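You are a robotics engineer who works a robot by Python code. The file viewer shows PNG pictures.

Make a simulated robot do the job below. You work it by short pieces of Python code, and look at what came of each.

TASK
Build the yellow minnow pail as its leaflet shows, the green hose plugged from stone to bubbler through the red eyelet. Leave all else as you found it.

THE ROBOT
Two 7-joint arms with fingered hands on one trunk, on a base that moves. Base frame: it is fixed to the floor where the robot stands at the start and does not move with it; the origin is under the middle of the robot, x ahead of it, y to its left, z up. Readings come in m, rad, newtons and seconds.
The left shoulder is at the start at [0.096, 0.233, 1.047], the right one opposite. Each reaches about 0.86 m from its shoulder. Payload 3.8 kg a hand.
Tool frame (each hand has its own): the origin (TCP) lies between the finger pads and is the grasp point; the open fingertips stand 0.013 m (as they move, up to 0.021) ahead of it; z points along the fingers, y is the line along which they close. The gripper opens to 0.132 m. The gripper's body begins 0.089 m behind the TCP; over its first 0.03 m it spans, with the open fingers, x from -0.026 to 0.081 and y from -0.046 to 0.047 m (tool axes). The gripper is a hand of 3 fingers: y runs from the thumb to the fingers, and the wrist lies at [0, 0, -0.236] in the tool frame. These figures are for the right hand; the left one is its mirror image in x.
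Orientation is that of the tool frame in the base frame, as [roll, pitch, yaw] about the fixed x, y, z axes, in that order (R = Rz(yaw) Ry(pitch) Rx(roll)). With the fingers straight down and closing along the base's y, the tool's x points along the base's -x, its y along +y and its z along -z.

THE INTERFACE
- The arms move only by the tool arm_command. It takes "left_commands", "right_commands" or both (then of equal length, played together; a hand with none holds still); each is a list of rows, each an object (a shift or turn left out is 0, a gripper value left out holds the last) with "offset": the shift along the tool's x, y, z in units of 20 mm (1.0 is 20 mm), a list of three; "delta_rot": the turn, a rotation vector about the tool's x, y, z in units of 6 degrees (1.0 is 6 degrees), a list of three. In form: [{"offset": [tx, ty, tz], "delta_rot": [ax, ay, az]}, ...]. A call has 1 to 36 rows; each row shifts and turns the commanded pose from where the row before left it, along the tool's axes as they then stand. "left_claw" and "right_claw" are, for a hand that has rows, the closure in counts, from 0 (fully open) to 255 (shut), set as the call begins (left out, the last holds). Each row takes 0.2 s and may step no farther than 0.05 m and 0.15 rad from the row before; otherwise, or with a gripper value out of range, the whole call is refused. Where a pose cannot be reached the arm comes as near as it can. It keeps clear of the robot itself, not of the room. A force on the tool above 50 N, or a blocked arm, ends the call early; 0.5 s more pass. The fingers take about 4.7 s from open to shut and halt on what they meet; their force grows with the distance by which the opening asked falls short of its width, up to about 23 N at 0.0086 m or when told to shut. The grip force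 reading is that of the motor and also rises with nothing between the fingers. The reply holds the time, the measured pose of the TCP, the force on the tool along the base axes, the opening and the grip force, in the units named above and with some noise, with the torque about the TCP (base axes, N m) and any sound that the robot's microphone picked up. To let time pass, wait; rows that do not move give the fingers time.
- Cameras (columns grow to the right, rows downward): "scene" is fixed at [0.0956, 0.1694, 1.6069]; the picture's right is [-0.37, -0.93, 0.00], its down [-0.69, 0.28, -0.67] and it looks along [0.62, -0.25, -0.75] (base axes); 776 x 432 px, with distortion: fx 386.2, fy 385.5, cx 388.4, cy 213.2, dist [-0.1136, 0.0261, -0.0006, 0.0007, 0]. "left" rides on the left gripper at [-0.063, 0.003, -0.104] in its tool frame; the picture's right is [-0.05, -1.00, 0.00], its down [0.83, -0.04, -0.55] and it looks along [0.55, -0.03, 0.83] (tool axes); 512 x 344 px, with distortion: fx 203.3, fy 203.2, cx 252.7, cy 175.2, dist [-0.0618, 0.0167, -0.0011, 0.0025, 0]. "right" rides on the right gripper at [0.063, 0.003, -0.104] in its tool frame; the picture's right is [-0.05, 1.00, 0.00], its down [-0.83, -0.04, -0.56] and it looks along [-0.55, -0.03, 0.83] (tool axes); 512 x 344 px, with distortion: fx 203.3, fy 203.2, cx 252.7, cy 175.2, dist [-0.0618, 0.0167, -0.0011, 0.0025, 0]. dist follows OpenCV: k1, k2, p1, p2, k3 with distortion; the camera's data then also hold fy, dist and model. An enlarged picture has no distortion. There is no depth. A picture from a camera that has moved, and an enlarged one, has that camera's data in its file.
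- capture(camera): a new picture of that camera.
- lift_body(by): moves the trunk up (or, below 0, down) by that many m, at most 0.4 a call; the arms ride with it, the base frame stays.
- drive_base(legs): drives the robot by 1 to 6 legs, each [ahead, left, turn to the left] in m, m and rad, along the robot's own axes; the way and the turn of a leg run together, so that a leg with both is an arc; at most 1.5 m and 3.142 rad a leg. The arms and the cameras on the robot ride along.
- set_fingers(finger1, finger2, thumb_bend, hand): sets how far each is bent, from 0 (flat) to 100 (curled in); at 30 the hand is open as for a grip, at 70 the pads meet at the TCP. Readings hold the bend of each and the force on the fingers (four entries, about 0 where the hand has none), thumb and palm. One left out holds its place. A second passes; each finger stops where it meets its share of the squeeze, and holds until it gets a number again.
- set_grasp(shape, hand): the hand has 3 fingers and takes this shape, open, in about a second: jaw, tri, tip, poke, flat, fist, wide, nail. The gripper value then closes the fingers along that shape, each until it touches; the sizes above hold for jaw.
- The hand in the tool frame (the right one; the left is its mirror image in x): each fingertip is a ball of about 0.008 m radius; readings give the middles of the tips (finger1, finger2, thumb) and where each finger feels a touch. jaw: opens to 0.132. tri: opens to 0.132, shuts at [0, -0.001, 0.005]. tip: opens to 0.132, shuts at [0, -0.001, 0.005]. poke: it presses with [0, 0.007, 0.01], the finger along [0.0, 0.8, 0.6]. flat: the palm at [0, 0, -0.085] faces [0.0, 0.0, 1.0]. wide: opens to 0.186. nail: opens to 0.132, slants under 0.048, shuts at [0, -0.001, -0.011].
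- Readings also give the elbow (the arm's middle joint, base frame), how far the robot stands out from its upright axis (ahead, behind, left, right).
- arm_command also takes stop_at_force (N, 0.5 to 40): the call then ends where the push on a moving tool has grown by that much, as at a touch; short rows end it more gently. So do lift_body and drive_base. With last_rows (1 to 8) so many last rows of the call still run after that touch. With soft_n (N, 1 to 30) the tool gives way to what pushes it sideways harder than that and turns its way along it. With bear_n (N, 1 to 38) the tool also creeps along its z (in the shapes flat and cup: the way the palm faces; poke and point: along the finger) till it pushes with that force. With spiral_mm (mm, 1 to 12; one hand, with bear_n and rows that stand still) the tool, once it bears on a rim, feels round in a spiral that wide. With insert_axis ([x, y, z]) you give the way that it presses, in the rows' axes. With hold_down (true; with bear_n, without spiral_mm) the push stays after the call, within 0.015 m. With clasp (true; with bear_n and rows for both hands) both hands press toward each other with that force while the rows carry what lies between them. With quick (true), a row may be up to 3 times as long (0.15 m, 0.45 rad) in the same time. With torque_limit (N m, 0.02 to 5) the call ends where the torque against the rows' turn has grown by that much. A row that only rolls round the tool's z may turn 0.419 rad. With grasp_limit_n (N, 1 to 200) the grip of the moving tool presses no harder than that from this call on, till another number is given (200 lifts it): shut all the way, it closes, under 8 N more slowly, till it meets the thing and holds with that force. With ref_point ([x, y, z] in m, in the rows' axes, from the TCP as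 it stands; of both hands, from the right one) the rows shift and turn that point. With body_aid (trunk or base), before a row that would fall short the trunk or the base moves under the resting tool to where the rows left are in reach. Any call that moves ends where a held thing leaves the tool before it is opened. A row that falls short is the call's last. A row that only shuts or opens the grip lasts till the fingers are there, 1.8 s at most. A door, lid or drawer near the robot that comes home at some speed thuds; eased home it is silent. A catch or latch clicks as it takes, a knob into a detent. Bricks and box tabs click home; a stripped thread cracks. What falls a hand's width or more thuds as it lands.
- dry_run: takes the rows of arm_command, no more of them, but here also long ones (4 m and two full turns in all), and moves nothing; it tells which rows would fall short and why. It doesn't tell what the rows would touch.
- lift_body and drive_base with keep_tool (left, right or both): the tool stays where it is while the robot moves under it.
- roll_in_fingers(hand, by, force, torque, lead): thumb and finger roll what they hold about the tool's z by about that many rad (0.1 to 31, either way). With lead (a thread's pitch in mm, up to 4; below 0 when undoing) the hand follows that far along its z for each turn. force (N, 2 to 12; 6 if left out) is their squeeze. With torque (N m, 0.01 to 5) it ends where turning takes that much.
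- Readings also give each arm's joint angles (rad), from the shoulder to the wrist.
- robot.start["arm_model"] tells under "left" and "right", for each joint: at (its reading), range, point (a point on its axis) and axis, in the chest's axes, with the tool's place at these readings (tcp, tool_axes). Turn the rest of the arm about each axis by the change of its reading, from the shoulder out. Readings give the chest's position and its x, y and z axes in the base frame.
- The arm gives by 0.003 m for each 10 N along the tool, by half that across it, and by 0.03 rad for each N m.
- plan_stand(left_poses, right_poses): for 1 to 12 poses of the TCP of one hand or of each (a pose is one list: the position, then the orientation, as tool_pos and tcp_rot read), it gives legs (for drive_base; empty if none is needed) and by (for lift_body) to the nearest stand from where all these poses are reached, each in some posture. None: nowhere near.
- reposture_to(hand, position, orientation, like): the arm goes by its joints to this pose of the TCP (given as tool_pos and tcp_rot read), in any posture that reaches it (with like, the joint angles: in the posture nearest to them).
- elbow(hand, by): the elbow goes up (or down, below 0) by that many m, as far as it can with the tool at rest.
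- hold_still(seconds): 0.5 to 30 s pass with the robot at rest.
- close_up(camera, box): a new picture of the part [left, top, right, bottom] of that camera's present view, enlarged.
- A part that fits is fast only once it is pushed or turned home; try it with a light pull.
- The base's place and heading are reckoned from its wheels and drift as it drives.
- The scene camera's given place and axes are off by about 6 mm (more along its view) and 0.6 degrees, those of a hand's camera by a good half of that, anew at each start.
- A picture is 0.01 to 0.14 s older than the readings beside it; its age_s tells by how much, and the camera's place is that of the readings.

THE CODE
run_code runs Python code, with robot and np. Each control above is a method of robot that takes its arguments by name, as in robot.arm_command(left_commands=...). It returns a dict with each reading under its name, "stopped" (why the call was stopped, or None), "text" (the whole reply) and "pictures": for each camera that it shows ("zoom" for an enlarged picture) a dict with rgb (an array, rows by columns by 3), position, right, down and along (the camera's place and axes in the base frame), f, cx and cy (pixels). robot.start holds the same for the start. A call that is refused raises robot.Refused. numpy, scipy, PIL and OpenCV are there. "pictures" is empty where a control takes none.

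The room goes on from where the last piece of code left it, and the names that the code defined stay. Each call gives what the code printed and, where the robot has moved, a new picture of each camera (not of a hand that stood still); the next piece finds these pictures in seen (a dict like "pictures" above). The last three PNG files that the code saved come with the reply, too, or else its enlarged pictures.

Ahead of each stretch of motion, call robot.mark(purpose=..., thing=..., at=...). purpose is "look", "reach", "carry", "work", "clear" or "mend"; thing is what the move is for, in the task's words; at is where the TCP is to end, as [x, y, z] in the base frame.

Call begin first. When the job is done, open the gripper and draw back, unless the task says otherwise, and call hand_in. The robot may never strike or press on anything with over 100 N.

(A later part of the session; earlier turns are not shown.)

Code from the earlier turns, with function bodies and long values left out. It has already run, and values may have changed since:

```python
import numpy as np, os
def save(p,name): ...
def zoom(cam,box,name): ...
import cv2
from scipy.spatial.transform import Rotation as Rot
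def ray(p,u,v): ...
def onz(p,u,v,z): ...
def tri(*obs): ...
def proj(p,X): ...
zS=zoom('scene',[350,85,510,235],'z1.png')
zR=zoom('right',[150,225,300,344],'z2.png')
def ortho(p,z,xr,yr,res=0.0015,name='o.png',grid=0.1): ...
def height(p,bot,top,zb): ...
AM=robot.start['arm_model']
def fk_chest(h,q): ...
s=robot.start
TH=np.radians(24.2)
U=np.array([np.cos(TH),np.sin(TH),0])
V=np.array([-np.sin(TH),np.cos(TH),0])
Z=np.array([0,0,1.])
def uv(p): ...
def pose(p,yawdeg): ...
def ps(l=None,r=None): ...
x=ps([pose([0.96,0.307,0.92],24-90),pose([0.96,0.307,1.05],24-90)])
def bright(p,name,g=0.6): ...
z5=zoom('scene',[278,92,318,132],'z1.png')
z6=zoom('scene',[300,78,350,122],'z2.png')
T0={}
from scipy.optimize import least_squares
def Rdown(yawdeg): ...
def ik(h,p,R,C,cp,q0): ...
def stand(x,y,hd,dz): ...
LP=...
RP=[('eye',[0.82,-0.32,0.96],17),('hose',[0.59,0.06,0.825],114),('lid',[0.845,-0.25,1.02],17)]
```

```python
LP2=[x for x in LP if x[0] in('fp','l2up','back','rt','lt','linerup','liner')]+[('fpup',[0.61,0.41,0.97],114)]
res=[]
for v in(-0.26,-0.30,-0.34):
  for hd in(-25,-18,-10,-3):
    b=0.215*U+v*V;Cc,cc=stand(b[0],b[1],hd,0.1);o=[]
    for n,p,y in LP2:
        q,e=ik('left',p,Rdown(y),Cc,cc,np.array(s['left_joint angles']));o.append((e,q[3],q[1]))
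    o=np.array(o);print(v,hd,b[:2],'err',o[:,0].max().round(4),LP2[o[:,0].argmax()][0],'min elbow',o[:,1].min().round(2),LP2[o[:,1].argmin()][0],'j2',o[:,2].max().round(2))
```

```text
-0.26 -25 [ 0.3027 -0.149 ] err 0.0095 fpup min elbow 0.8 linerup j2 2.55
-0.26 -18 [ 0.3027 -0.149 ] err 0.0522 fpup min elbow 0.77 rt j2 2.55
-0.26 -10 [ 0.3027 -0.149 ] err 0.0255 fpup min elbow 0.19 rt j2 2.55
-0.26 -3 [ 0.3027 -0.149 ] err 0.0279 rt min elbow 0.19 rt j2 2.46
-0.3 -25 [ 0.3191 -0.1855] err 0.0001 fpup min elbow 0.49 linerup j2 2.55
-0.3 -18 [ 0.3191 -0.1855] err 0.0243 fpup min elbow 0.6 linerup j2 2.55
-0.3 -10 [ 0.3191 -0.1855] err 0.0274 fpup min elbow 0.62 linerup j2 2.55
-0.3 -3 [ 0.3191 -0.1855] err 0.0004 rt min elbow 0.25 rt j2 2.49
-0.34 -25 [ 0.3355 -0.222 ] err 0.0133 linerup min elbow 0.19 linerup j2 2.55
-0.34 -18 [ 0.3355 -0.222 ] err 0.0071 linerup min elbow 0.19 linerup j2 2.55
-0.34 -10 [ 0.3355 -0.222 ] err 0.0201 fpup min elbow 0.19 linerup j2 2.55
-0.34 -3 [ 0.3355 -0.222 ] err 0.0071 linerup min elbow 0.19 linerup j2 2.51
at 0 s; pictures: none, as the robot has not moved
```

```python
from scipy.spatial.transform import Slerp
ST={'last':robot.start}
def upd(r):
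    if 'left_tool_pos' in r or 'right_tool_pos' in r:
        d=dict(ST['last']);d.update(r);ST['last']=d
    return r
def cur(h):
    r=ST['last'];return np.array(r[h+'_tool_pos'],float),Rot.from_euler('xyz',r[h+'_tcp_rot']).as_matrix()
def path(p0,R0,wps,step=0.04,rstep=0.13,blend=0.03,n=None,ease=True):
    Ps=[np.array(p0,float)];Rs=[R0]
    for w in wps:
        Ps.append(np.array(w[0],float));Rs.append(Rs[-1] if w[1] is None else w[1])
    L=[max(np.linalg.norm(Ps[i+1]-Ps[i])/step,Rot.from_matrix(Rs[i].T@Rs[i+1]).magnitude()/rstep,1e-3) for i in range(len(wps))]
    S=np.r_[0,np.cumsum(L)];sl=Slerp(S,Rot.from_matrix(Rs));Ps=np.array(Ps)
    def at(t): return np.array([np.interp(t,S,Ps[:,k]) for k in range(3)])
    N=n or int(np.ceil(S[-1]+(1 if (ease and S[-1]>2) else 0)))
    N=max(N,1);w=np.ones(N)
    if ease and N>3: w[0]=w[-1]=0.5
    ts=np.cumsum(w)/w.sum()*S[-1];out=[]
    for t in ts:
        t=min(t,S[-1]);b=min(blend/step,t,S[-1]-t)
        tt=np.clip(np.linspace(t-b,t+b,9),0,S[-1])
        out.append((np.mean([at(x) for x in tt],0),sl(tt).mean().as_matrix()))
    return out
def rows_of(p0,R0,poses):
    rows=[];p,R=np.array(p0,float),R0
    for q,Q in poses:
        rows.append({'offset':[float(a) for a in R.T@(q-p)/0.02],'delta_rot':[float(a) for a in np.degrees(Rot.from_matrix(R.T@Q).as_rotvec())/6]});p,R=q,Q
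    return rows
def plan(h,wps,**k):
    p0,R0=cur(h);return rows_of(p0,R0,path(p0,R0,wps,**k))
def dry(h,wps,**k):
    r=robot.dry_run(**{h+'_commands':plan(h,wps,**k)});print(r['text'][:700]);return r
def show(r,h):
    L=ST['last']
    print('t',L['time'],'stop:',r.get('stopped'))
    for hh in ([h] if h!='both' else ['left','right']):
        p,R=cur(hh)
        print(' ',hh,'pos',p,'rpy',np.degrees(L[hh+'_tcp_rot']).round(1),'F',L[hh+'_wrist_force'],'T',L[hh+'_wrist_torque'],'gap',L[hh+'_finger_gap'],'gf',L[hh+'_finger_force'],'ff',L[hh+'_finger forces'],'bend',L[hh+'_bend'],'q',L[hh+'_joint angles'])
    known=('time','left_','right_','trunk','robot x','stands','chest')
    for ln in r['text'].split('\n'):
        if (not ln.startswith(known)) or 'touch' in ln: print('  >',ln[:300])
def move(h,wps,claw=None,hold=0,step=0.04,rstep=0.13,blend=0.03,n=None,ease=True,quiet=False,**kw):
    rows=plan(h,wps,step=step,rstep=rstep,blend=blend,n=n,ease=ease) if wps else []
    rows+= [{'offset':[0,0,0]}]*hold
    while rows:
        a={h+'_commands':rows[:36]};rows=rows[36:]
        if claw is not None:a[h+'_claw']=int(claw)
        r=upd(robot.arm_command(**a,**kw))
        if r.get('stopped'):break
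    if not quiet: show(r,h)
    return r
def claw_for(gap): return int(round(255*(1-gap/0.132)))
dry('left',[([0.585,0.42,0.97],Rdown(114.2)),([0.6,0.424,0.825],None)])
```

```text
every row is in reach
left fingertips at the last pose, as now bent (base frame): [[0.528, 0.404, 0.819], [0.538, 0.382, 0.819], [0.669, 0.454, 0.82]]
at 0 s; pictures: scene
```

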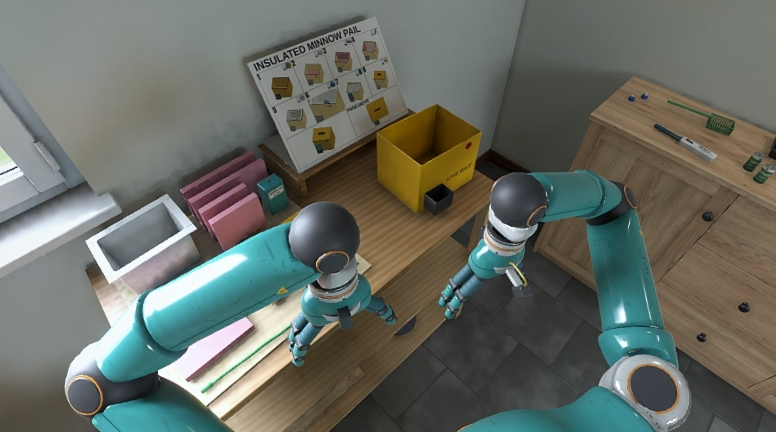

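```python
robot.mark(purpose='reach',thing='pink floor panel',at=[0.595,0.42,0.95])
r=move('left',[([0.595,0.42,0.95],Rdown(114.2))],claw=claw_for(0.08))
print(r['text'])
```

```text
t 3.9 stop: None
  left pos [0.5952 0.4192 0.9489] rpy [179.9   0.2 -65.9] F [-0.1, 0.6, 0.0] T [0.0, -0.01, 0.01] gap 0.0798 gf 0.2 ff [0.0, 0.0, 0.0, 0.1, 0.0, 0.0] bend [46.0, 46.0, 47.0] q [2.142, 1.398, -1.367, 1.161, -1.389, 1.765, 0.682]
  > left joints allow a turn about the tool's z of: [3.665, -2.269]
time: 3.9
left_tool_pos: [0.5952, 0.4192, 0.9489]
left_tcp_rot: [3.139, 0.003, -1.15]
left_wrist_force: [-0.1, 0.6, 0.0]
left_wrist_torque: [0.0, -0.01, 0.01]
left_finger_gap: 0.0798
left_finger_force: 0.2
left_shape: jaw
left_bend: [46.0, 46.0, 47.0]
left_finger forces: [0.0, 0.0, 0.0, 0.1, 0.0, 0.0]
left_fingertips: [[-0.0124, 0.048, 0.0055], [0.0123, 0.0479, 0.0061], [0.0004, -0.0485, 0.0041]]
left_joint angles: [2.142, 1.398, -1.367, 1.161, -1.389, 1.765, 0.682]
left_elbow: [0.306, 0.4646, 1.123]
right_tool_pos: [0.3506, -0.1221, 1.0136]
right_tcp_rot: [3.141, 0.003, -3.142]
right_wrist_force: [-0.2, -0.3, -0.1]
right_wrist_torque: [0.02, 0.05, 0.02]
right_finger_gap: 0.1319
right_finger_force: 0.0
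right_shape: jaw
right_bend: [30.0, 30.0, 30.0]
right_finger forces: [0.0, 0.0, 0.1, 0.0, 0.0, 0.1]
right_fingertips: [[0.0123, 0.074, 0.0052], [-0.0123, 0.0739, 0.0052], [-0.0003, -0.075, 0.0038]]
right_joint angles: [2.089, 1.037, -0.696, 2.154, 2.105, -2.009, 0.185]
right_elbow: [0.3762, -0.3859, 1.1087]
left joints allow a turn about the tool's z of: [3.665, -2.269]
trunk travel left (down, up): [-0.337, 0.145]
robot x, y, heading: [-0.0002, 0.0021, -0.002]
stands out: [0.669, 0.28, 0.534, 0.459]
chest position: [0.0473, -0.001, 1.0366]
chest axes: [[0.8652, 0.0, -0.5014], [0.0, 1.0, 0.0], [0.5014, 0.0, 0.8652]]
at 4 s; pictures: scene, left
```

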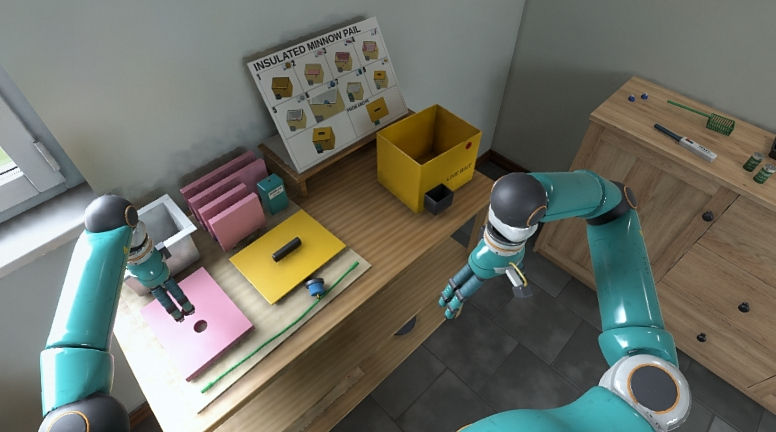

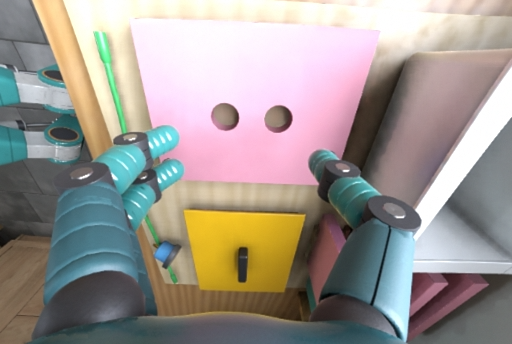

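```python
A1=dict(seen)
a_fp=zoom('scene',[135,262,262,388],'z1.png')
a_fpL=zoom('left',[110,5,400,200],'z2.png')
a_lid=zoom('scene',[222,200,378,315],'z3.png')
```

```text
at 4 s; pictures: z1.png, z2.png, z3.png
```

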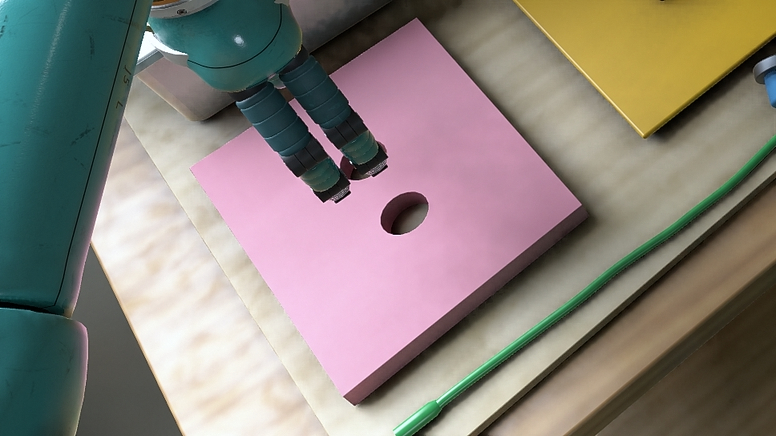

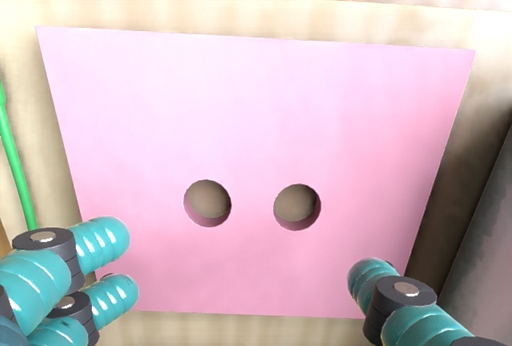

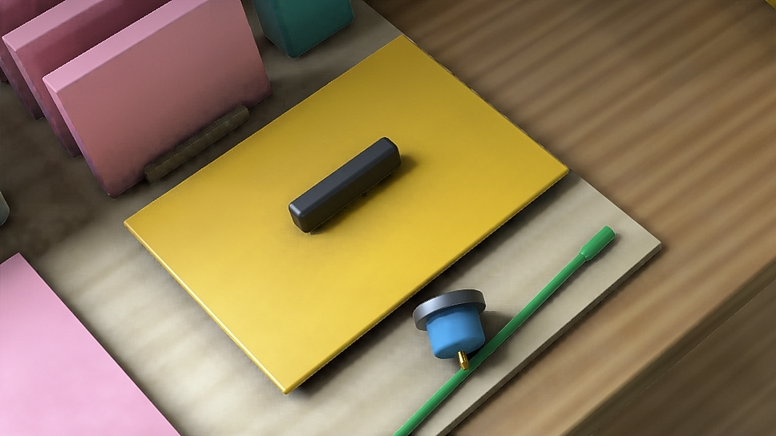

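```python
a_st=zoom('scene',[295,255,370,305],'z1.png')
a_hL=zoom('left',[60,15,160,90],'z2.png')
a_stL=zoom('left',[130,195,330,310],'z3.png')
```

```text
at 4 s; pictures: z1.png, z2.png, z3.png
```

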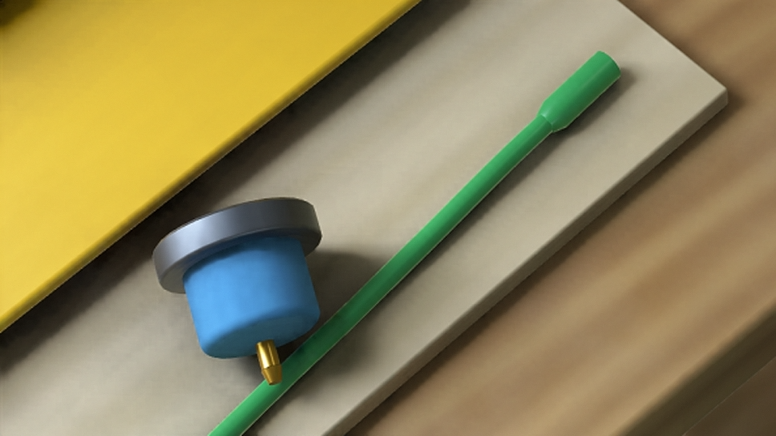

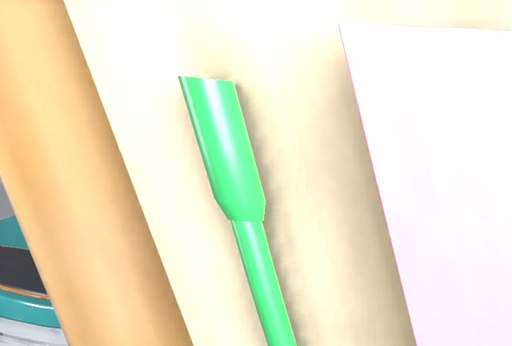

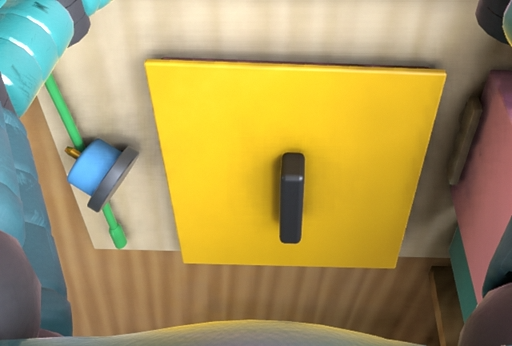

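```python
for n,a,b in [('FL',(344,396),(36,27)),('BL',(190,168),(475,50)),('h1',(405,213),(207,203))]:
    print(n,tri((a_fp,*a),(a_fpL,*b)))
for n,a,b in [('lidFL',(285,391),(145,63)),('lidBL',(123,222),(446,72)),('lidBR',(402,34),(396,268)),('lidFR',(569,170),(183,263)),('board',(662,243),(95,247)),('nip',(465,369),(68,150)),('hoseR',(611,231),(122,247))]:
    print(n,tri((a_lid,*a),(a_stL,*b)))
for z in (0.835,0.84,0.845):
    q=np.array([onz(a_fpL,*a,z) for a in [(36,27),(475,50),(207,203),(297,207),(130,311),(355,318),(183,203),(231,203)]])
    print(z,'L',np.array([uv(a) for a in q])[:,:2].tolist())
    q=np.array([onz(a_fp,*a,z) for a in [(344,396),(190,168),(416,18),(583,205),(405,213)]])
    print(z,'S',np.array([uv(a) for a in q])[:,:2].round(4).tolist())
print(height(a_fp,(354,405),(344,396),0.82),height(a_fp,(587,216),(583,205),0.82))
```

```text
FL (array([0.4654, 0.4491, 0.8505]), [0.0041, 0.0041])
BL (array([0.641 , 0.5277, 0.8782]), [0.0042, 0.0042])
h1 (array([0.5687, 0.4091, 0.8567]), [0.0018, 0.0018])
lidFL (array([0.5701, 0.2564, 0.8473]), [0.0003, 0.0003])
lidBL (array([0.7234, 0.3301, 0.8522]), [0.0026, 0.0026])
lidBR (array([0.821 , 0.1249, 0.847 ]), [0.0034, 0.0034])
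lidFR (array([0.6622, 0.0508, 0.8452]), [0.0019, 0.0019])
board (array([0.5944, 0.0105, 0.8296]), [0.0018, 0.0018])
nip (array([0.5471, 0.1538, 0.8436]), [0.0001, 0.0001])
hoseR (array([0.6119, 0.0393, 0.8378]), [0.0005, 0.0005])
0.835 L [[0.6012203812310343, 0.21581240813738156], [0.824199197687445, 0.21777854812819925], [0.6843836372780973, 0.13131696039480936], [0.7425426047467513, 0.13166446662490927], [0.6220719922756309, 0.043075645982900986], [0.7990877379463175, 0.04538124539364247], [0.6689517522277, 0.13053201844544834], [0.6998128956902447, 0.13210176874036608]]
0.835 S [[0.6178, 0.2253], [0.8383, 0.2291], [0.8403, 0.0606], [0.6193, 0.0564], [0.7007, 0.1424]]
0.84 L [[0.6037515870474608, 0.21547014560428226], [0.8216115142371955, 0.2173911492316745], [0.6850056774368778, 0.1329144464324762], [0.7418294987285652, 0.13325397501725708], [0.6241245109698215, 0.04669887385738855], [0.7970765342881049, 0.04895154398872824], [0.6699280597200523, 0.1321475242707498], [0.7000807288147701, 0.13368123805751972]]
0.84 S [[0.6148, 0.2246], [0.8339, 0.2284], [0.8359, 0.0609], [0.6163, 0.0568], [0.6972, 0.1422]]
0.845 L [[0.6062827928638872, 0.21512788307118302], [0.8190238307869459, 0.2170037503351496], [0.6856277175956581, 0.13451193247014304], [0.7411163927103794, 0.1348434834096048], [0.6261770296640121, 0.05032210173187605], [0.7950653306298922, 0.052521842583813906], [0.6709043672124048, 0.1337630300960512], [0.7003485619392956, 0.1352607073746733]]
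0.845 S [[0.6119, 0.2239], [0.8295, 0.2276], [0.8314, 0.0613], [0.6133, 0.0572], [0.6936, 0.1421]]
(array([0.4705, 0.4588, 0.82  ]), array([0.4708, 0.4585, 0.8358])) (array([0.5413, 0.3067, 0.82  ]), array([0.5417, 0.3053, 0.8351]))
at 4 s; pictures: none, as the robot has not moved
```

```python
fpc=0.7145*U+0.1345*V
robot.mark(purpose='reach',thing='pink floor panel',at=[float(fpc[0]),float(fpc[1]),0.84])
r=upd(robot.set_grasp(shape='tip',hand='left'));print(r['left_fingertips'],r['left_bend'])
r=move('left',[(fpc+0.885*Z,Rdown(114.9))],claw=claw_for(0.040))
print(r['left_fingertips'])
```

```text
[[-0.0122, 0.0728, 0.0057], [0.0124, 0.0736, 0.0061], [0.0001, -0.0732, 0.0052]] [30.0, 30.0, 32.0]
t 5.7 stop: None
  left pos [0.5974 0.4154 0.8853] rpy [-180.    -0.5  -65.1] F [0.4, 0.3, -0.5] T [0.02, -0.01, -0.01] gap 0.0953 gf 0.1 ff [0.1, 0.0, 0.0, 0.0, 0.0, 0.0] bend [44.0, 44.0, 39.0] q [2.053, 1.417, -1.433, 1.244, -1.361, 1.599, 0.726]
  > left joints allow a turn about the tool's z of: [3.665, -2.269]
[[-0.0119, 0.051, 0.0055], [0.0116, 0.0517, 0.0045], [-0.0004, -0.0568, 0.004]]
at 6 s; pictures: scene, left
```

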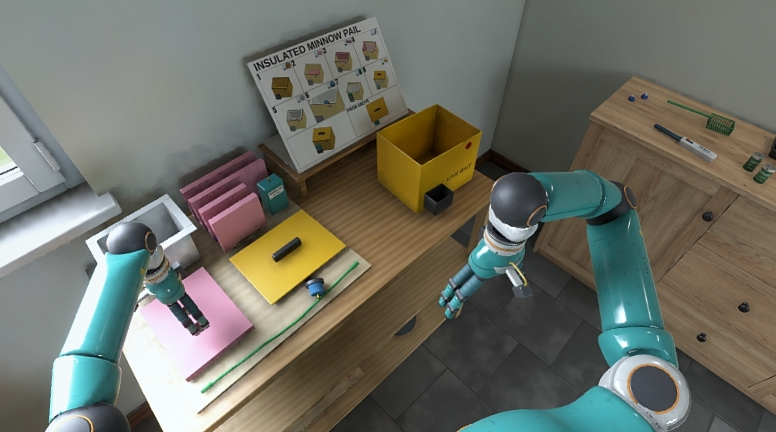

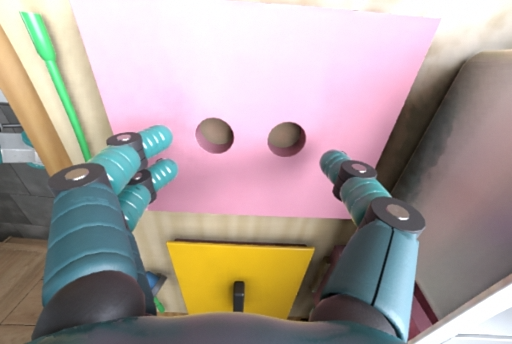

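```python
b_fpL=zoom('left',[60,0,450,250],'z1.png')
r=upd(robot.set_fingers(finger1=100,finger2=58,thumb_bend=58,hand='left'));show(r,'left');print(r['left_fingertips'])
```

```text
t 7.9 stop: None
  left pos [0.5972 0.4157 0.8853] rpy [-180.    -0.5  -65.1] F [0.2, 0.3, -0.3] T [-0.01, 0.0, -0.01] gap 0.0128 gf 0.1 ff [0.0, 0.0, 0.0, 0.0, 0.0, 0.1] bend [86.0, 57.0, 57.0] q [2.053, 1.419, -1.431, 1.244, -1.361, 1.599, 0.724]
[[-0.0119, -0.0169, -0.0173], [0.0126, 0.0294, 0.0049], [0.0004, -0.0295, 0.004]]
at 8 s; pictures: scene, left, z1.png
```

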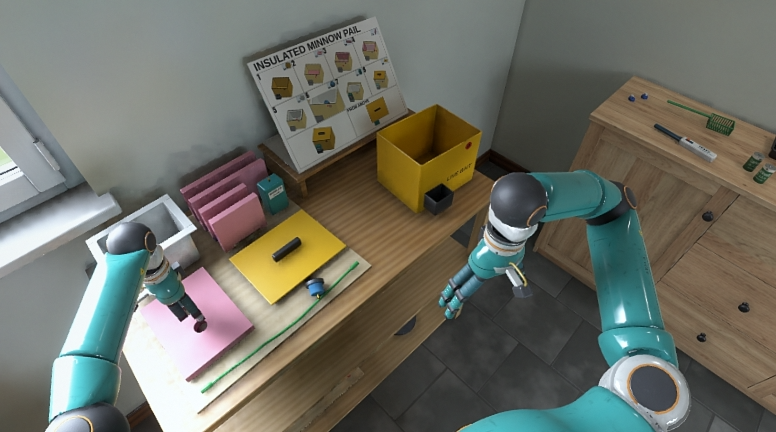

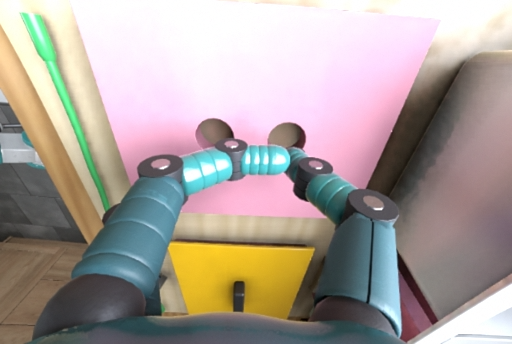

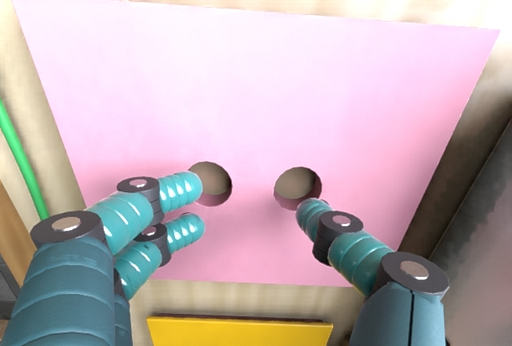

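```python
def overlay(p,pts,name,rad=None,scale=2,lines=None):
    im=cv2.resize(np.ascontiguousarray(p['rgb']),None,fx=scale,fy=scale,interpolation=cv2.INTER_CUBIC)
    for X in pts:
        u,v=proj(p,X)[0];c=(int((u+0.5)*scale),int((v+0.5)*scale))
        cv2.drawMarker(im,c,(255,0,0),cv2.MARKER_CROSS,9,1)
        if rad: cv2.circle(im,c,int(scale*p['f']*rad/((X-p['position'])@p['along'])),(255,0,0),1)
    for Ls in lines or []:
        for a,b in zip(Ls[:-1],Ls[1:]):
            q=proj(p,np.linspace(a,b,12));cv2.polylines(im,[((q+0.5)*scale).astype('i4')],False,(0,0,255),1,cv2.LINE_AA)
    save(im,name)
p1=np.array([0.5952,0.4192,0.9489]);R1=Rot.from_euler('xyz',[3.139,0.003,-1.15]).as_matrix()
overlay(a_fpL,[p1+R1@np.array(t) for t in [[-0.0123, 0.048, 0.0055], [0.0123, 0.0479, 0.0055], [0.000, -0.0485, 0.0041]]],'o1.png',0.008)
print('cam in tool',R1.T@(a_fpL['position']-p1))
for n,a,b in [('BL',(475,50),(499,30)),('h2',(297,207),(298,188)),('h1',(207,203),(208.5,183.5))]:
    x,e=tri((a_fpL,*a),(b_fpL,*b));print(n,uv(x),e,uv(onz(b_fpL,*b,0.84)),uv(onz(a_fpL,*a,0.84)))
r=robot.close_up(camera='scene',box=[150,285,230,345]);print(r['text'][:1200]);c1=r['pictures']['zoom'];upd(r)
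p,R=cur('left')
overlay(c1,[p+R@np.array(t) for t in ST['last']['left_fingertips']],'o2.png',0.008,1)
```

```text
cam in tool [-0.0628  0.0036 -0.1037]
BL [0.8183 0.2175 0.8462] [0.0006, 0.0006] [0.8228 0.2188 0.84  ] [0.8216 0.2174 0.84  ]
h2 [0.7435 0.1315 0.8331] [0.0008, 0.0008] [0.7428 0.1349 0.84  ] [0.7418 0.1333 0.84  ]
h1 [0.6836 0.1285 0.8265] [0.0003, 0.0003] [0.6862 0.1344 0.84  ] [0.685  0.1329 0.84  ]
6.56 times; it has an f, cx and cy of its own
at 8 s; pictures: o1.png, o2.png
```

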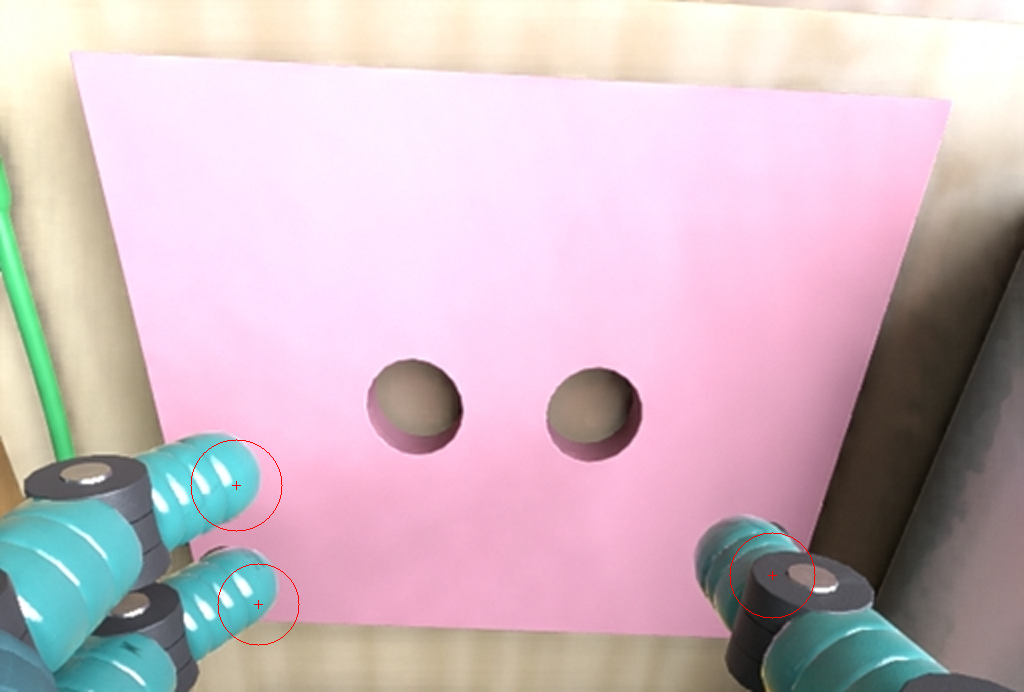

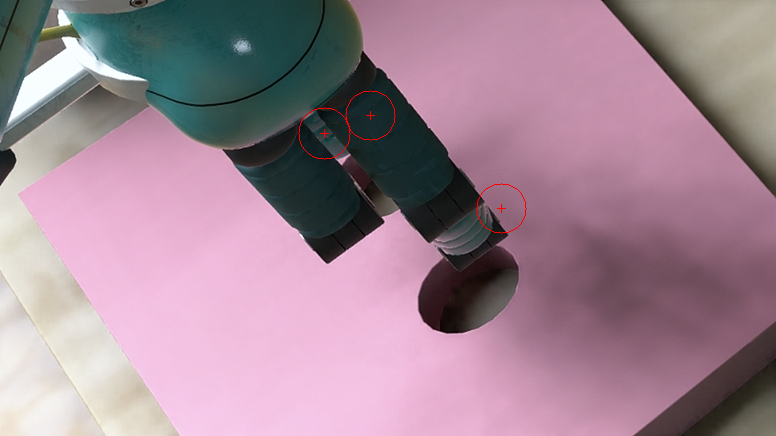

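```python
OBS=[]   # (cam,stand,pic,key or xyz,u,v,sigma in mrad)
def ob(cam,st,pic,key,u,v,sg=None): OBS.append((cam,st,pic,key,u,v,sg))
CAL={c:np.zeros(6) for c in('scene','left','right')};STD={}
CURST=0
def fix(p,cam,st=None,cal=None,std=None):
    cal=cal or CAL;std=STD if std is None else std
    B=np.array([p['right'],p['down'],p['along']],float).T;c=cal[cam]
    pos=np.array(p['position'],float)+B@c[:3];B=B@Rot.from_rotvec(c[3:]).as_matrix()
    if st is not None and st in std:
        d=std[st];Rz=Rot.from_euler('z',d[2]).as_matrix();pos=Rz@pos+[d[0],d[1],0];B=Rz@B
    q=dict(p);q.update(position=pos,right=B[:,0],down=B[:,1],along=B[:,2]);return q
PTS={};SAMEZ=[]
def ba(verbose=True):
    keys=sorted({o[3] for o in OBS if isinstance(o[3],str)});sts=sorted({o[1] for o in OBS}-{CURST})
    for k in keys:
        if k not in PTS: PTS[k]=tri(*[(fix(o[2],o[0],o[1]),o[4],o[5]) for o in OBS if isinstance(o[3],str) and o[3]==k])[0]
    x0=np.r_[CAL['scene'],CAL['left'],CAL['right'],np.ravel([STD.get(t,np.zeros(3)) for t in sts]),np.ravel([PTS[k] for k in keys])]
    loc=[]
    for o in OBS:
        B=np.array([o[2]['right'],o[2]['down'],o[2]['along']],float).T;loc.append(np.linalg.solve(B,ray(o[2],o[4],o[5])[1]))
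    def un(x):
        cal=dict(scene=x[:6],left=x[6:12],right=x[12:18]);std={t:x[18+3*i:21+3*i] for i,t in enumerate(sts)}
        return cal,std,dict(zip(keys,x[18+3*len(sts):].reshape(-1,3)))
    def f(x,raw=False):
        cal,std,pt=un(x);out=[];rw=[];cache={}
        for o,l in zip(OBS,loc):
            if id(o[2]) not in cache: cache[id(o[2])]=fix(o[2],o[0],o[1],cal,std)
            q=cache[id(o[2])]
            if isinstance(o[3],str):X=pt[o[3]]
            else:
                X=o[3]
                if o[1] in std: d=std[o[1]];X=Rot.from_euler('z',d[2]).apply(X)+[d[0],d[1],0]
            D=X-q['position'];dist=np.linalg.norm(D);c=np.array([D@q['right'],D@q['down'],D@q['along']])
            e=np.cross(c,l);sg=o[6] or (0.0004+dist*(0.0005 if o[0]=='scene' else 0.002));out.append(e/sg);rw.append(np.linalg.norm(e))
        if raw:return rw
        out+=[cal['scene']/np.r_[0.005,0.005,0.009,[0.008]*3],cal['left']/np.r_[0.003,0.003,0.005,[0.005]*3],cal['right']/np.r_[0.003,0.003,0.005,[0.005]*3]]
        out+=[std[t]/[0.02,0.02,0.03] for t in sts]
        for g in SAMEZ:
            zs=np.array([pt[k][2] for k in g if k in pt]);out.append((zs-zs.mean())/0.0003)
        return np.concatenate(out)
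    r=least_squares(f,x0,loss='soft_l1',f_scale=2,x_scale=0.003)
    cal,std,pt=un(r.x);CAL.update(cal);STD.update(std);PTS.update(pt)
    print('CAL',{k:(v*1000).round(1).tolist() for k,v in CAL.items()},STD)
    rw=f(r.x,True)
    if verbose:
        for k in keys:print(k,PTS[k],uv(PTS[k])[:2],[round(e*1000,1) for e,o in zip(rw,OBS) if isinstance(o[3],str) and o[3]==k])
        print('fixed',[round(e*1000,1) for e,o in zip(rw,OBS) if not isinstance(o[3],str)])
for t,(u,v) in zip([[-0.0123, 0.048, 0.0055], [0.0123, 0.0479, 0.0055], [0.000, -0.0485, 0.0041]],[(215,478),(236,589),(739,558)]):
    ob('left',0,a_fpL,p1+R1@np.array(t),u/2-.5,v/2-.5,0.001)
for n,a,b in [('fpFL',(344,396),(36,27)),('fpBL',(190,168),(475,50)),('h1',(405,213),(207,203))]:
    ob('scene',0,a_fp,n,*a);ob('left',0,a_fpL,n,*b)
ob('left',0,b_fpL,'fpBL',499,30);ob('left',0,b_fpL,'h1',208.5,183.5);ob('left',0,b_fpL,'h2',298,188);ob('left',0,a_fpL,'h2',297,207)
for n,a,b in [('lidFL',(285,391),(145,63)),('lidBL',(123,222),(446,72)),('lidBR',(402,34),(396,268)),('lidFR',(569,170),(183,263)),('boardFR',(662,243),(95,247)),('stnip',(465,369),(68,150))]:
    ob('scene',0,a_lid,n,*a);ob('left',0,a_stL,n,*b)
ob('left',0,b_fpL,'lidFL',146,319);ob('left',0,b_fpL,'lidBL',333,324)
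for n,a,b in [('pFLbot',(348,374),(301,85)),('pBLbot',(237,282),(362,176)),('hoL',(404,344),(245,133)),('hoR',(453,314),(169,149)),('hiL',(370,317),(270,162)),('hiR',(419,288),(197,178))]:
    ob('scene',0,zS,n,*a);ob('right',0,zR,n,*b)
SAMEZ+=[['fpFL','fpBL','h1','h2'],['lidFL','lidBL','lidBR','lidFR'],['hoL','hoR','hiL','hiR'],['pFLbot','pBLbot']]
ba()
rt1=zoom('right',[90,130,190,200],'z1.png');rt2=zoom('right',[335,115,445,195],'z2.png')
p,R=cur('right');tips=[p+R@np.array(t) for t in [[0.0123, 0.074, 0.0052], [-0.0123, 0.0739, 0.0052], [0, -0.075, 0.0038]]]
overlay(rt1,tips[2:],'z1.png',0.008,1);overlay(rt2,tips[:2],'z2.png',0.008,1)
```

```text
CAL {'scene': [3.2, -0.2, 0.3, 2.1, 6.7, 2.2], 'left': [4.4, 3.1, -2.6, 3.7, 4.4, 2.8], 'right': [0.0, -0.0, -0.0, -0.2, 1.5, -0.5]} {}
boardFR [ 0.5994 -0.0008  0.8235] [ 0.5464 -0.2464] [np.float64(0.2), np.float64(0.6)]
fpBL [0.6656 0.5383 0.8439] [0.8277 0.2181] [np.float64(0.4), np.float64(0.8), np.float64(0.8)]
fpFL [0.4677 0.4465 0.8439] [0.6096 0.2155] [np.float64(0.2), np.float64(0.2)]
h1 [0.5756 0.4051 0.8438] [0.6911 0.1336] [np.float64(0.2), np.float64(0.8), np.float64(0.7)]
h2 [0.627  0.4288 0.8439] [0.7477 0.1341] [np.float64(0.7), np.float64(0.9)]
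hiL [ 0.7171 -0.195   0.8892] [ 0.5741 -0.4718] [np.float64(0.3), np.float64(0.8)]
hiR [ 0.7349 -0.2553  0.8892] [ 0.5657 -0.5341] [np.float64(0.2), np.float64(0.8)]
hoL [ 0.6748 -0.2084  0.8892] [ 0.5301 -0.4667] [np.float64(0.2), np.float64(0.4)]
hoR [ 0.6921 -0.2683  0.8892] [ 0.5213 -0.5284] [np.float64(0.2), np.float64(0.6)]
lidBL [0.7378 0.323  0.8393] [ 0.8054 -0.0078] [np.float64(0.1), np.float64(1.0), np.float64(1.0)]
lidBR [0.8329 0.114  0.8393] [ 0.8065 -0.2374] [np.float64(0.1), np.float64(0.2)]
lidFL [0.5751 0.2481 0.8393] [ 0.6263 -0.0095] [np.float64(0.4), np.float64(0.3), np.float64(0.3)]
lidFR [0.6685 0.0398 0.8393] [ 0.6261 -0.2378] [np.float64(0.1), np.float64(0.4)]
pBLbot [ 0.8719 -0.1231  0.824 ] [ 0.7448 -0.4697] [np.float64(0.4), np.float64(1.2)]
pFLbot [ 0.7126 -0.1744  0.824 ] [ 0.5785 -0.4512] [np.float64(0.4), np.float64(1.0)]
stnip [0.5508 0.1446 0.8375] [ 0.5617 -0.0939] [np.float64(0.4), np.float64(0.9)]
fixed [np.float64(0.8), np.float64(0.6), np.float64(0.7)]
at 8 s; pictures: z1.png, z2.png
```

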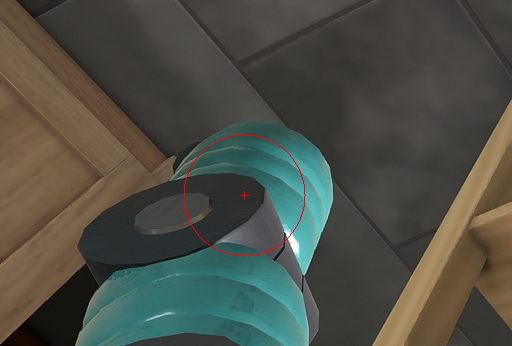

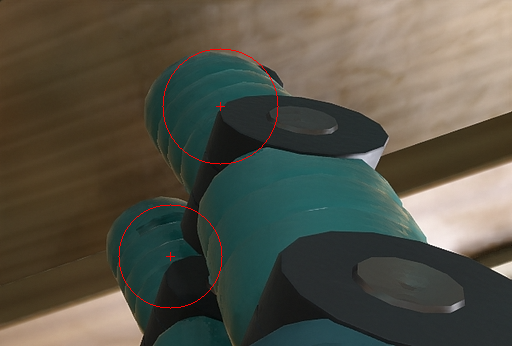

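```python
for t,pic,(u,v) in zip(tips,[rt2,rt2,rt1],[(202,107),(158,249),(271,182)]): ob('right',0,pic,t,u,v,0.002)
def rot(axis,deg): a=np.array(axis,float);return Rot.from_rotvec(a/np.linalg.norm(a)*np.radians(deg)).as_matrix()
def hd(deg): return np.array([np.cos(np.radians(deg)),np.sin(np.radians(deg)),0])
r=upd(robot.set_fingers(finger2=60.5,thumb_bend=60.5,hand='left'));print(r['left_fingertips'],r['left_bend'],r['left_finger forces'])
Rfp=rot(hd(24.8),12)@Rdown(98.6)
print(uv(Rfp[:,2]))
mid_t=np.array([0.0062,0,0.0045])
hc=(PTS['h1']+PTS['h2'])/2
r=move('left',[(hc+0.014*Z-Rfp@mid_t,Rfp)]);print(r['left_fingertips'])
z=zoom('left',[170,110,340,230],'z1.png');z2=zoom('scene',[160,290,230,345],'z2.png')
```

```text
[[-0.0118, -0.0225, -0.041], [0.0123, 0.0255, 0.0048], [0.0002, -0.0192, -0.001]] [98.0, 60.0, 62.0] [0.0, 0.0, 0.0, 0.0, 0.0, 0.0]
[-0.0022  0.2079 -0.9781]
t 10.4 stop: None
  left pos [0.6001 0.422  0.8644] rpy [176.5  11.6 -81.7] F [-0.3, 0.6, 0.5] T [0.01, 0.01, -0.02] gap 0.0285 gf 0.1 ff [0.0, 0.0, 0.0, 0.0, 0.0, 0.1] bend [100.0, 60.0, 61.0] q [2.061, 1.299, -1.496, 1.187, -1.506, 1.688, 0.482]
  > left joints allow a turn about the tool's z of: [3.491, -2.443]
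[[-0.012, -0.0226, -0.044], [0.0123, 0.0255, 0.0048], [0.0002, -0.017, -0.0021]]
at 10 s; pictures: scene, left, z1.png, z2.png
```

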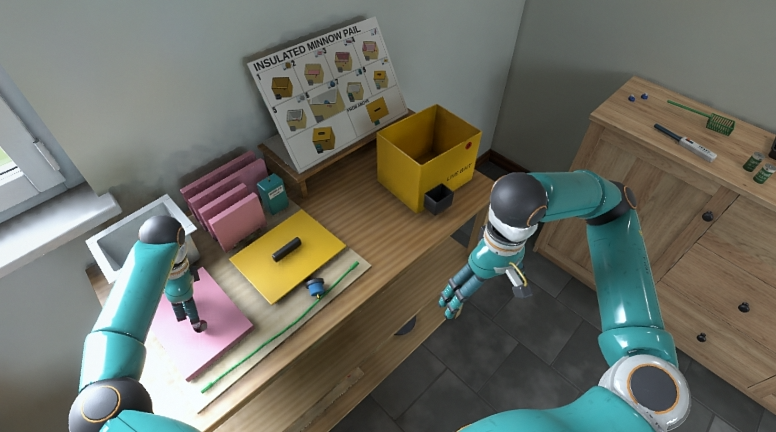

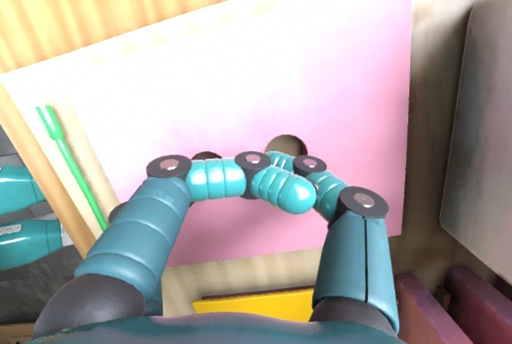

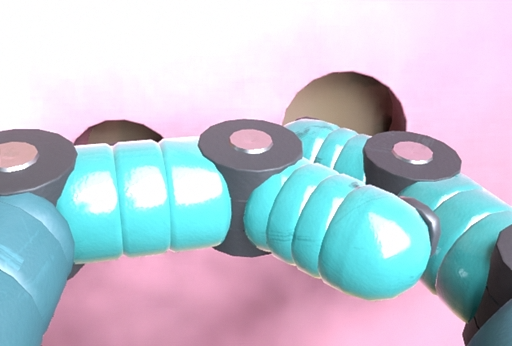

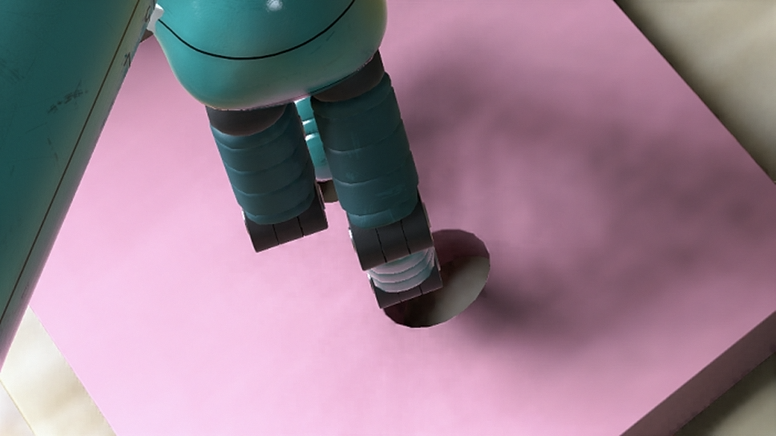

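```python
r=upd(robot.set_fingers(finger1=85,thumb_bend=60,hand='left'));print(r['left_fingertips'],r['left_bend'],r['left_finger forces']);show(r,'left')
```

```text
[[-0.0115, -0.0153, -0.0226], [0.0123, 0.0255, 0.0048], [0.0002, -0.017, -0.0021]] [88.0, 60.0, 61.0] [0.0, 0.0, 0.0, 0.1, 0.1, 0.0]
t 11.7 stop: None
  left pos [0.6    0.4218 0.8644] rpy [176.5  11.6 -81.6] F [-0.1, 0.4, 0.2] T [0.0, 0.02, -0.04] gap 0.0078 gf 0.2 ff [0.0, 0.0, 0.0, 0.1, 0.1, 0.0] bend [88.0, 60.0, 61.0] q [2.061, 1.299, -1.496, 1.187, -1.506, 1.688, 0.485]
at 12 s; pictures: scene, left
```

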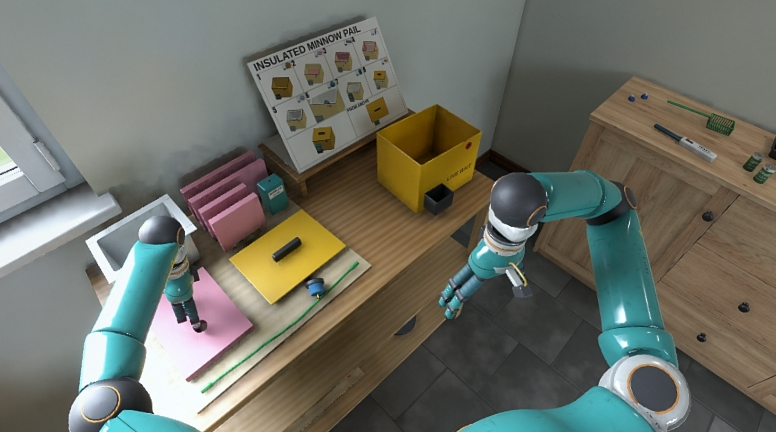

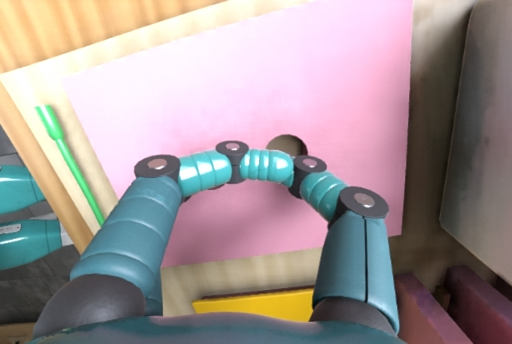

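```python
r=upd(robot.set_fingers(thumb_bend=56,hand='left'));print(r['left_fingertips'],r['left_bend'],r['left_finger forces'])
```

```text
[[-0.0124, -0.0137, -0.0174], [0.0123, 0.0255, 0.0048], [-0.0006, -0.0224, -0.0007]] [85.0, 60.0, 58.0] [0.0, 0.0, 0.0, 0.0, 0.0, 0.0]
at 13 s; pictures: scene
```

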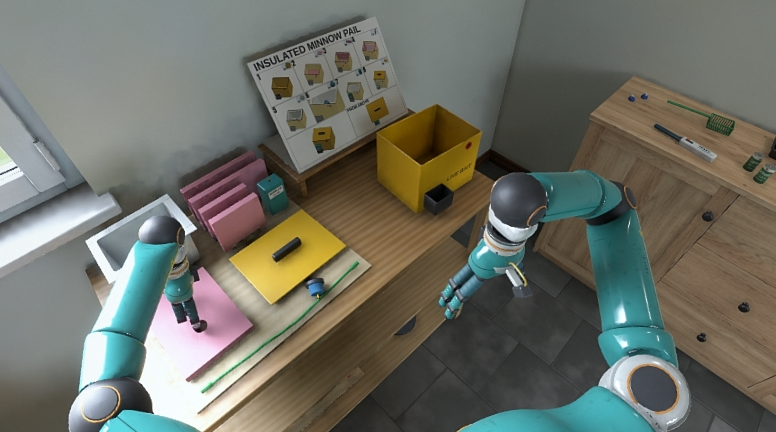

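```python
r=robot.capture(camera='left');print(r['text']);print(r.keys())
z=zoom('left',[130,110,400,280],'z1.png')
```

```text
taken
dict_keys(['stopped', 'text', 'taken', 'pictures'])
at 13 s; pictures: z1.png
```

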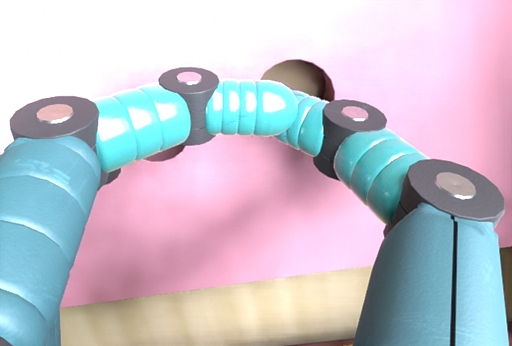

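```python
r=upd(robot.hold_still(seconds=0.5));print(r['left_fingertips'],r['left_bend'],r['left_finger forces'],r['left_shape'])
p,R=cur('left')
# finger joint places from the discs seen by the hand camera
def intool(pic,u,v,x,p,R,cam='left'):
    o,d=ray(fix(pic,cam),u,v);o=R.T@(o-p);d=R.T@d;return o+d*(x-o[0])/d[0]
print('thumb joints',intool(z,355,113,-0.009,p,R),intool(z,455,185,-0.011,p,R))
print('f1 joints',intool(z,189,77,-0.021,p,R),intool(z,55,113,-0.023,p,R))
print('jaw open .08: thumb',intool(a_fpL,406,289,-0.009,p1,R1),'f1',intool(a_fpL,43,236,-0.021,p1,R1))
p2=np.array([0.5974,0.4154,0.8853]);R2=Rot.from_euler('xyz',[-180,-0.5,-65.1],degrees=True).as_matrix()
print('tip .04: thumb',intool(b_fpL,341,221,-0.009,p2,R2),intool(b_fpL,413,270,-0.011,p2,R2),'f1',intool(b_fpL,138,184,-0.021,p2,R2),intool(b_fpL,65,224,-0.023,p2,R2),intool(b_fpL,188,186,-0.012,p2,R2),intool(b_fpL,313,214,0,p2,R2))
```

```text
[[-0.0124, -0.0137, -0.0174], [0.0123, 0.0255, 0.0048], [0.0, -0.0243, -0.0006]] [85.0, 60.0, 57.0] [0.0, 0.0, 0.0, 0.0, 0.1, 0.0] fingers
thumb joints [-0.009  -0.0414 -0.0096] [-0.011  -0.0539 -0.044 ]
f1 joints [-0.021   0.0081 -0.015 ] [-0.023   0.0336 -0.0397]
jaw open .08: thumb [-0.009  -0.0518 -0.0168] f1 [-0.021   0.0566 -0.0161]
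tip .04: thumb [-0.009  -0.0427 -0.0124] [-0.011  -0.0563 -0.0459] f1 [-0.021   0.044  -0.0099] [-0.023   0.0511 -0.0451] [-0.012   0.0289  0.0109] [ 0.     -0.0362  0.0093]
at 13 s; pictures: scene
```

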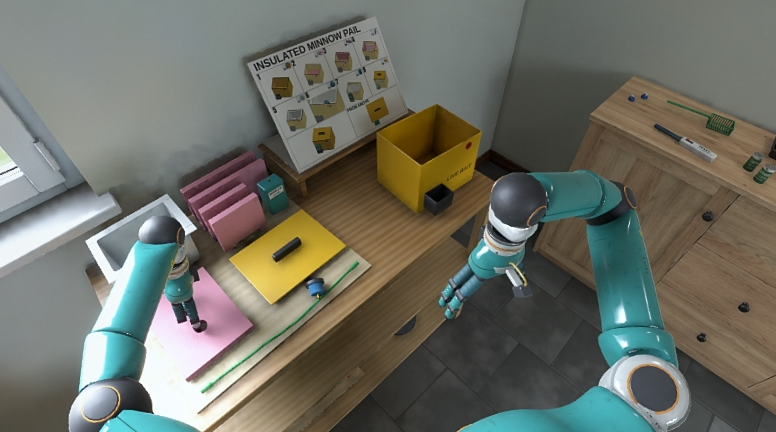

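```python
th_t=np.array([0,-0.0243,-0.0006]);f2_t=np.array([0.0123,0.0255,0.0048])
Rfp2=rot(hd(114.8),3)@Rfp
print('dz thumb-f2',(Rfp2@(th_t-f2_t))[2])
tp=PTS['h2']-0.005*hd(24.8)-Rfp2@th_t
r=move('left',[(tp+0.010*Z,Rfp2),(tp-0.010*Z,None)],step=0.004,blend=0.002,stop_at_force=2.0,grasp_limit_n=12)
print(tp,r['left_fingertips'])
p,R=cur('left');print([p+R@np.array(t) for t in r['left_fingertips']])
z=zoom('left',[170,110,340,230],'z1.png');z2=zoom('scene',[160,290,230,345],'z2.png')
```

```text
dz thumb-f2 0.0021600108794491125
t 15.2 stop: stopped in row 8 (left hand): the force on the tool changed by as much as was asked; the commanded pose now lies on the row's line, as far along as the tool got
  left pos [0.5979 0.4237 0.8453] rpy [174.1  10.9 -82. ] F [0.0, -0.1, 0.5] T [0.0, 0.0, -0.03] gap 0.004 gf 0.1 ff [0.1, 0.1, 0.0, 0.0, 0.1, 0.1] bend [85.0, 60.0, 56.0] q [2.025, 1.274, -1.496, 1.141, -1.487, 1.681, 0.454]
  > left joints allow a turn about the tool's z of: [3.316, -2.443]
  > stopped in row 8 (left hand): the force on the tool changed by as much as was asked; the commanded pose now lies on the row's line, as far along as the tool got
[0.5986 0.4231 0.8459] [[-0.0124, -0.0137, -0.0174], [0.0123, 0.0255, 0.0048], [0.0002, -0.0225, -0.0045]]
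[array([0.6119, 0.4349, 0.8633]), array([0.5739, 0.4085, 0.8409]), array([0.6206, 0.4263, 0.8474])]
at 15 s; pictures: scene, left, z1.png, z2.png
```

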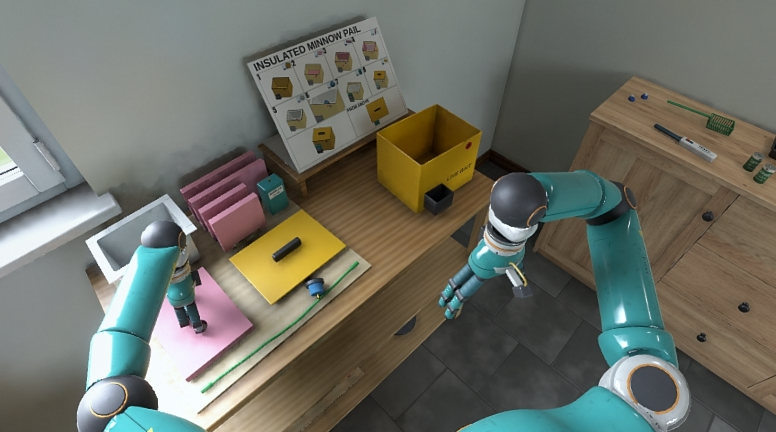

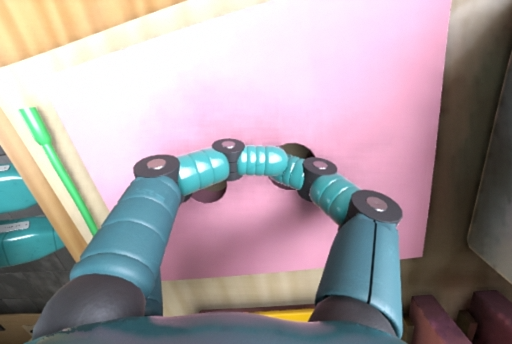

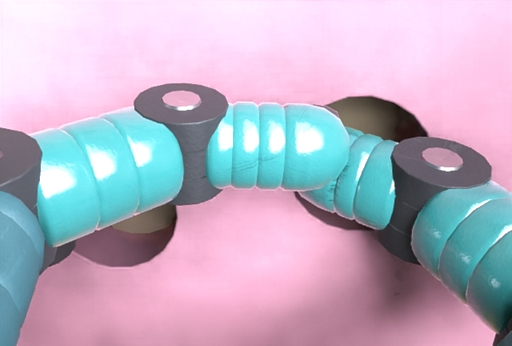

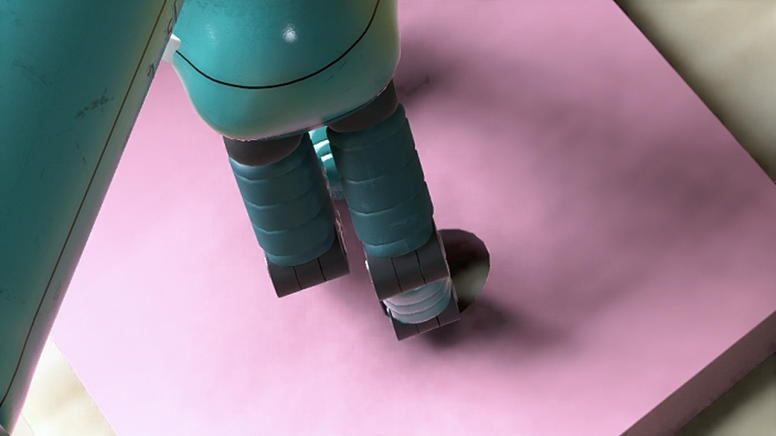

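```python
p,R=cur('left')
robot.mark(purpose='mend',thing='pink floor panel',at=[float(a) for a in p+0.018*Z])
r=move('left',[(p+0.018*Z,Rfp)]);print(r['left_fingertips'])
r=upd(robot.set_fingers(thumb_bend=35,hand='left'));print(r['left_fingertips'],r['left_bend'])
r=upd(robot.hold_still(seconds=1.0));print(r['left_fingertips'],r['left_bend'])
```

```text
t 15.8 stop: None
  left pos [0.5988 0.4231 0.8645] rpy [176.1  11.5 -82.1] F [0.8, 0.1, -0.4] T [-0.03, -0.01, -0.01] gap 0.0046 gf 0.0 ff [0.1, 0.0, 0.1, 0.0, 0.0, 0.0] bend [85.0, 60.0, 56.0] q [2.054, 1.302, -1.485, 1.192, -1.508, 1.691, 0.476]
  > left joints allow a turn about the tool's z of: [3.491, -2.443]
[[-0.0124, -0.0137, -0.0174], [0.0123, 0.0255, 0.0048], [0.0006, -0.0221, -0.0027]]
[[-0.0124, -0.0137, -0.0174], [0.0123, 0.0255, 0.0048], [0.001, -0.0551, 0.0049]] [85.0, 60.0, 44.0]
[[-0.0124, -0.0137, -0.0174], [0.0123, 0.0255, 0.0048], [0.0011, -0.0676, 0.0032]] [85.0, 60.0, 40.0]
at 18 s; pictures: scene, left
```

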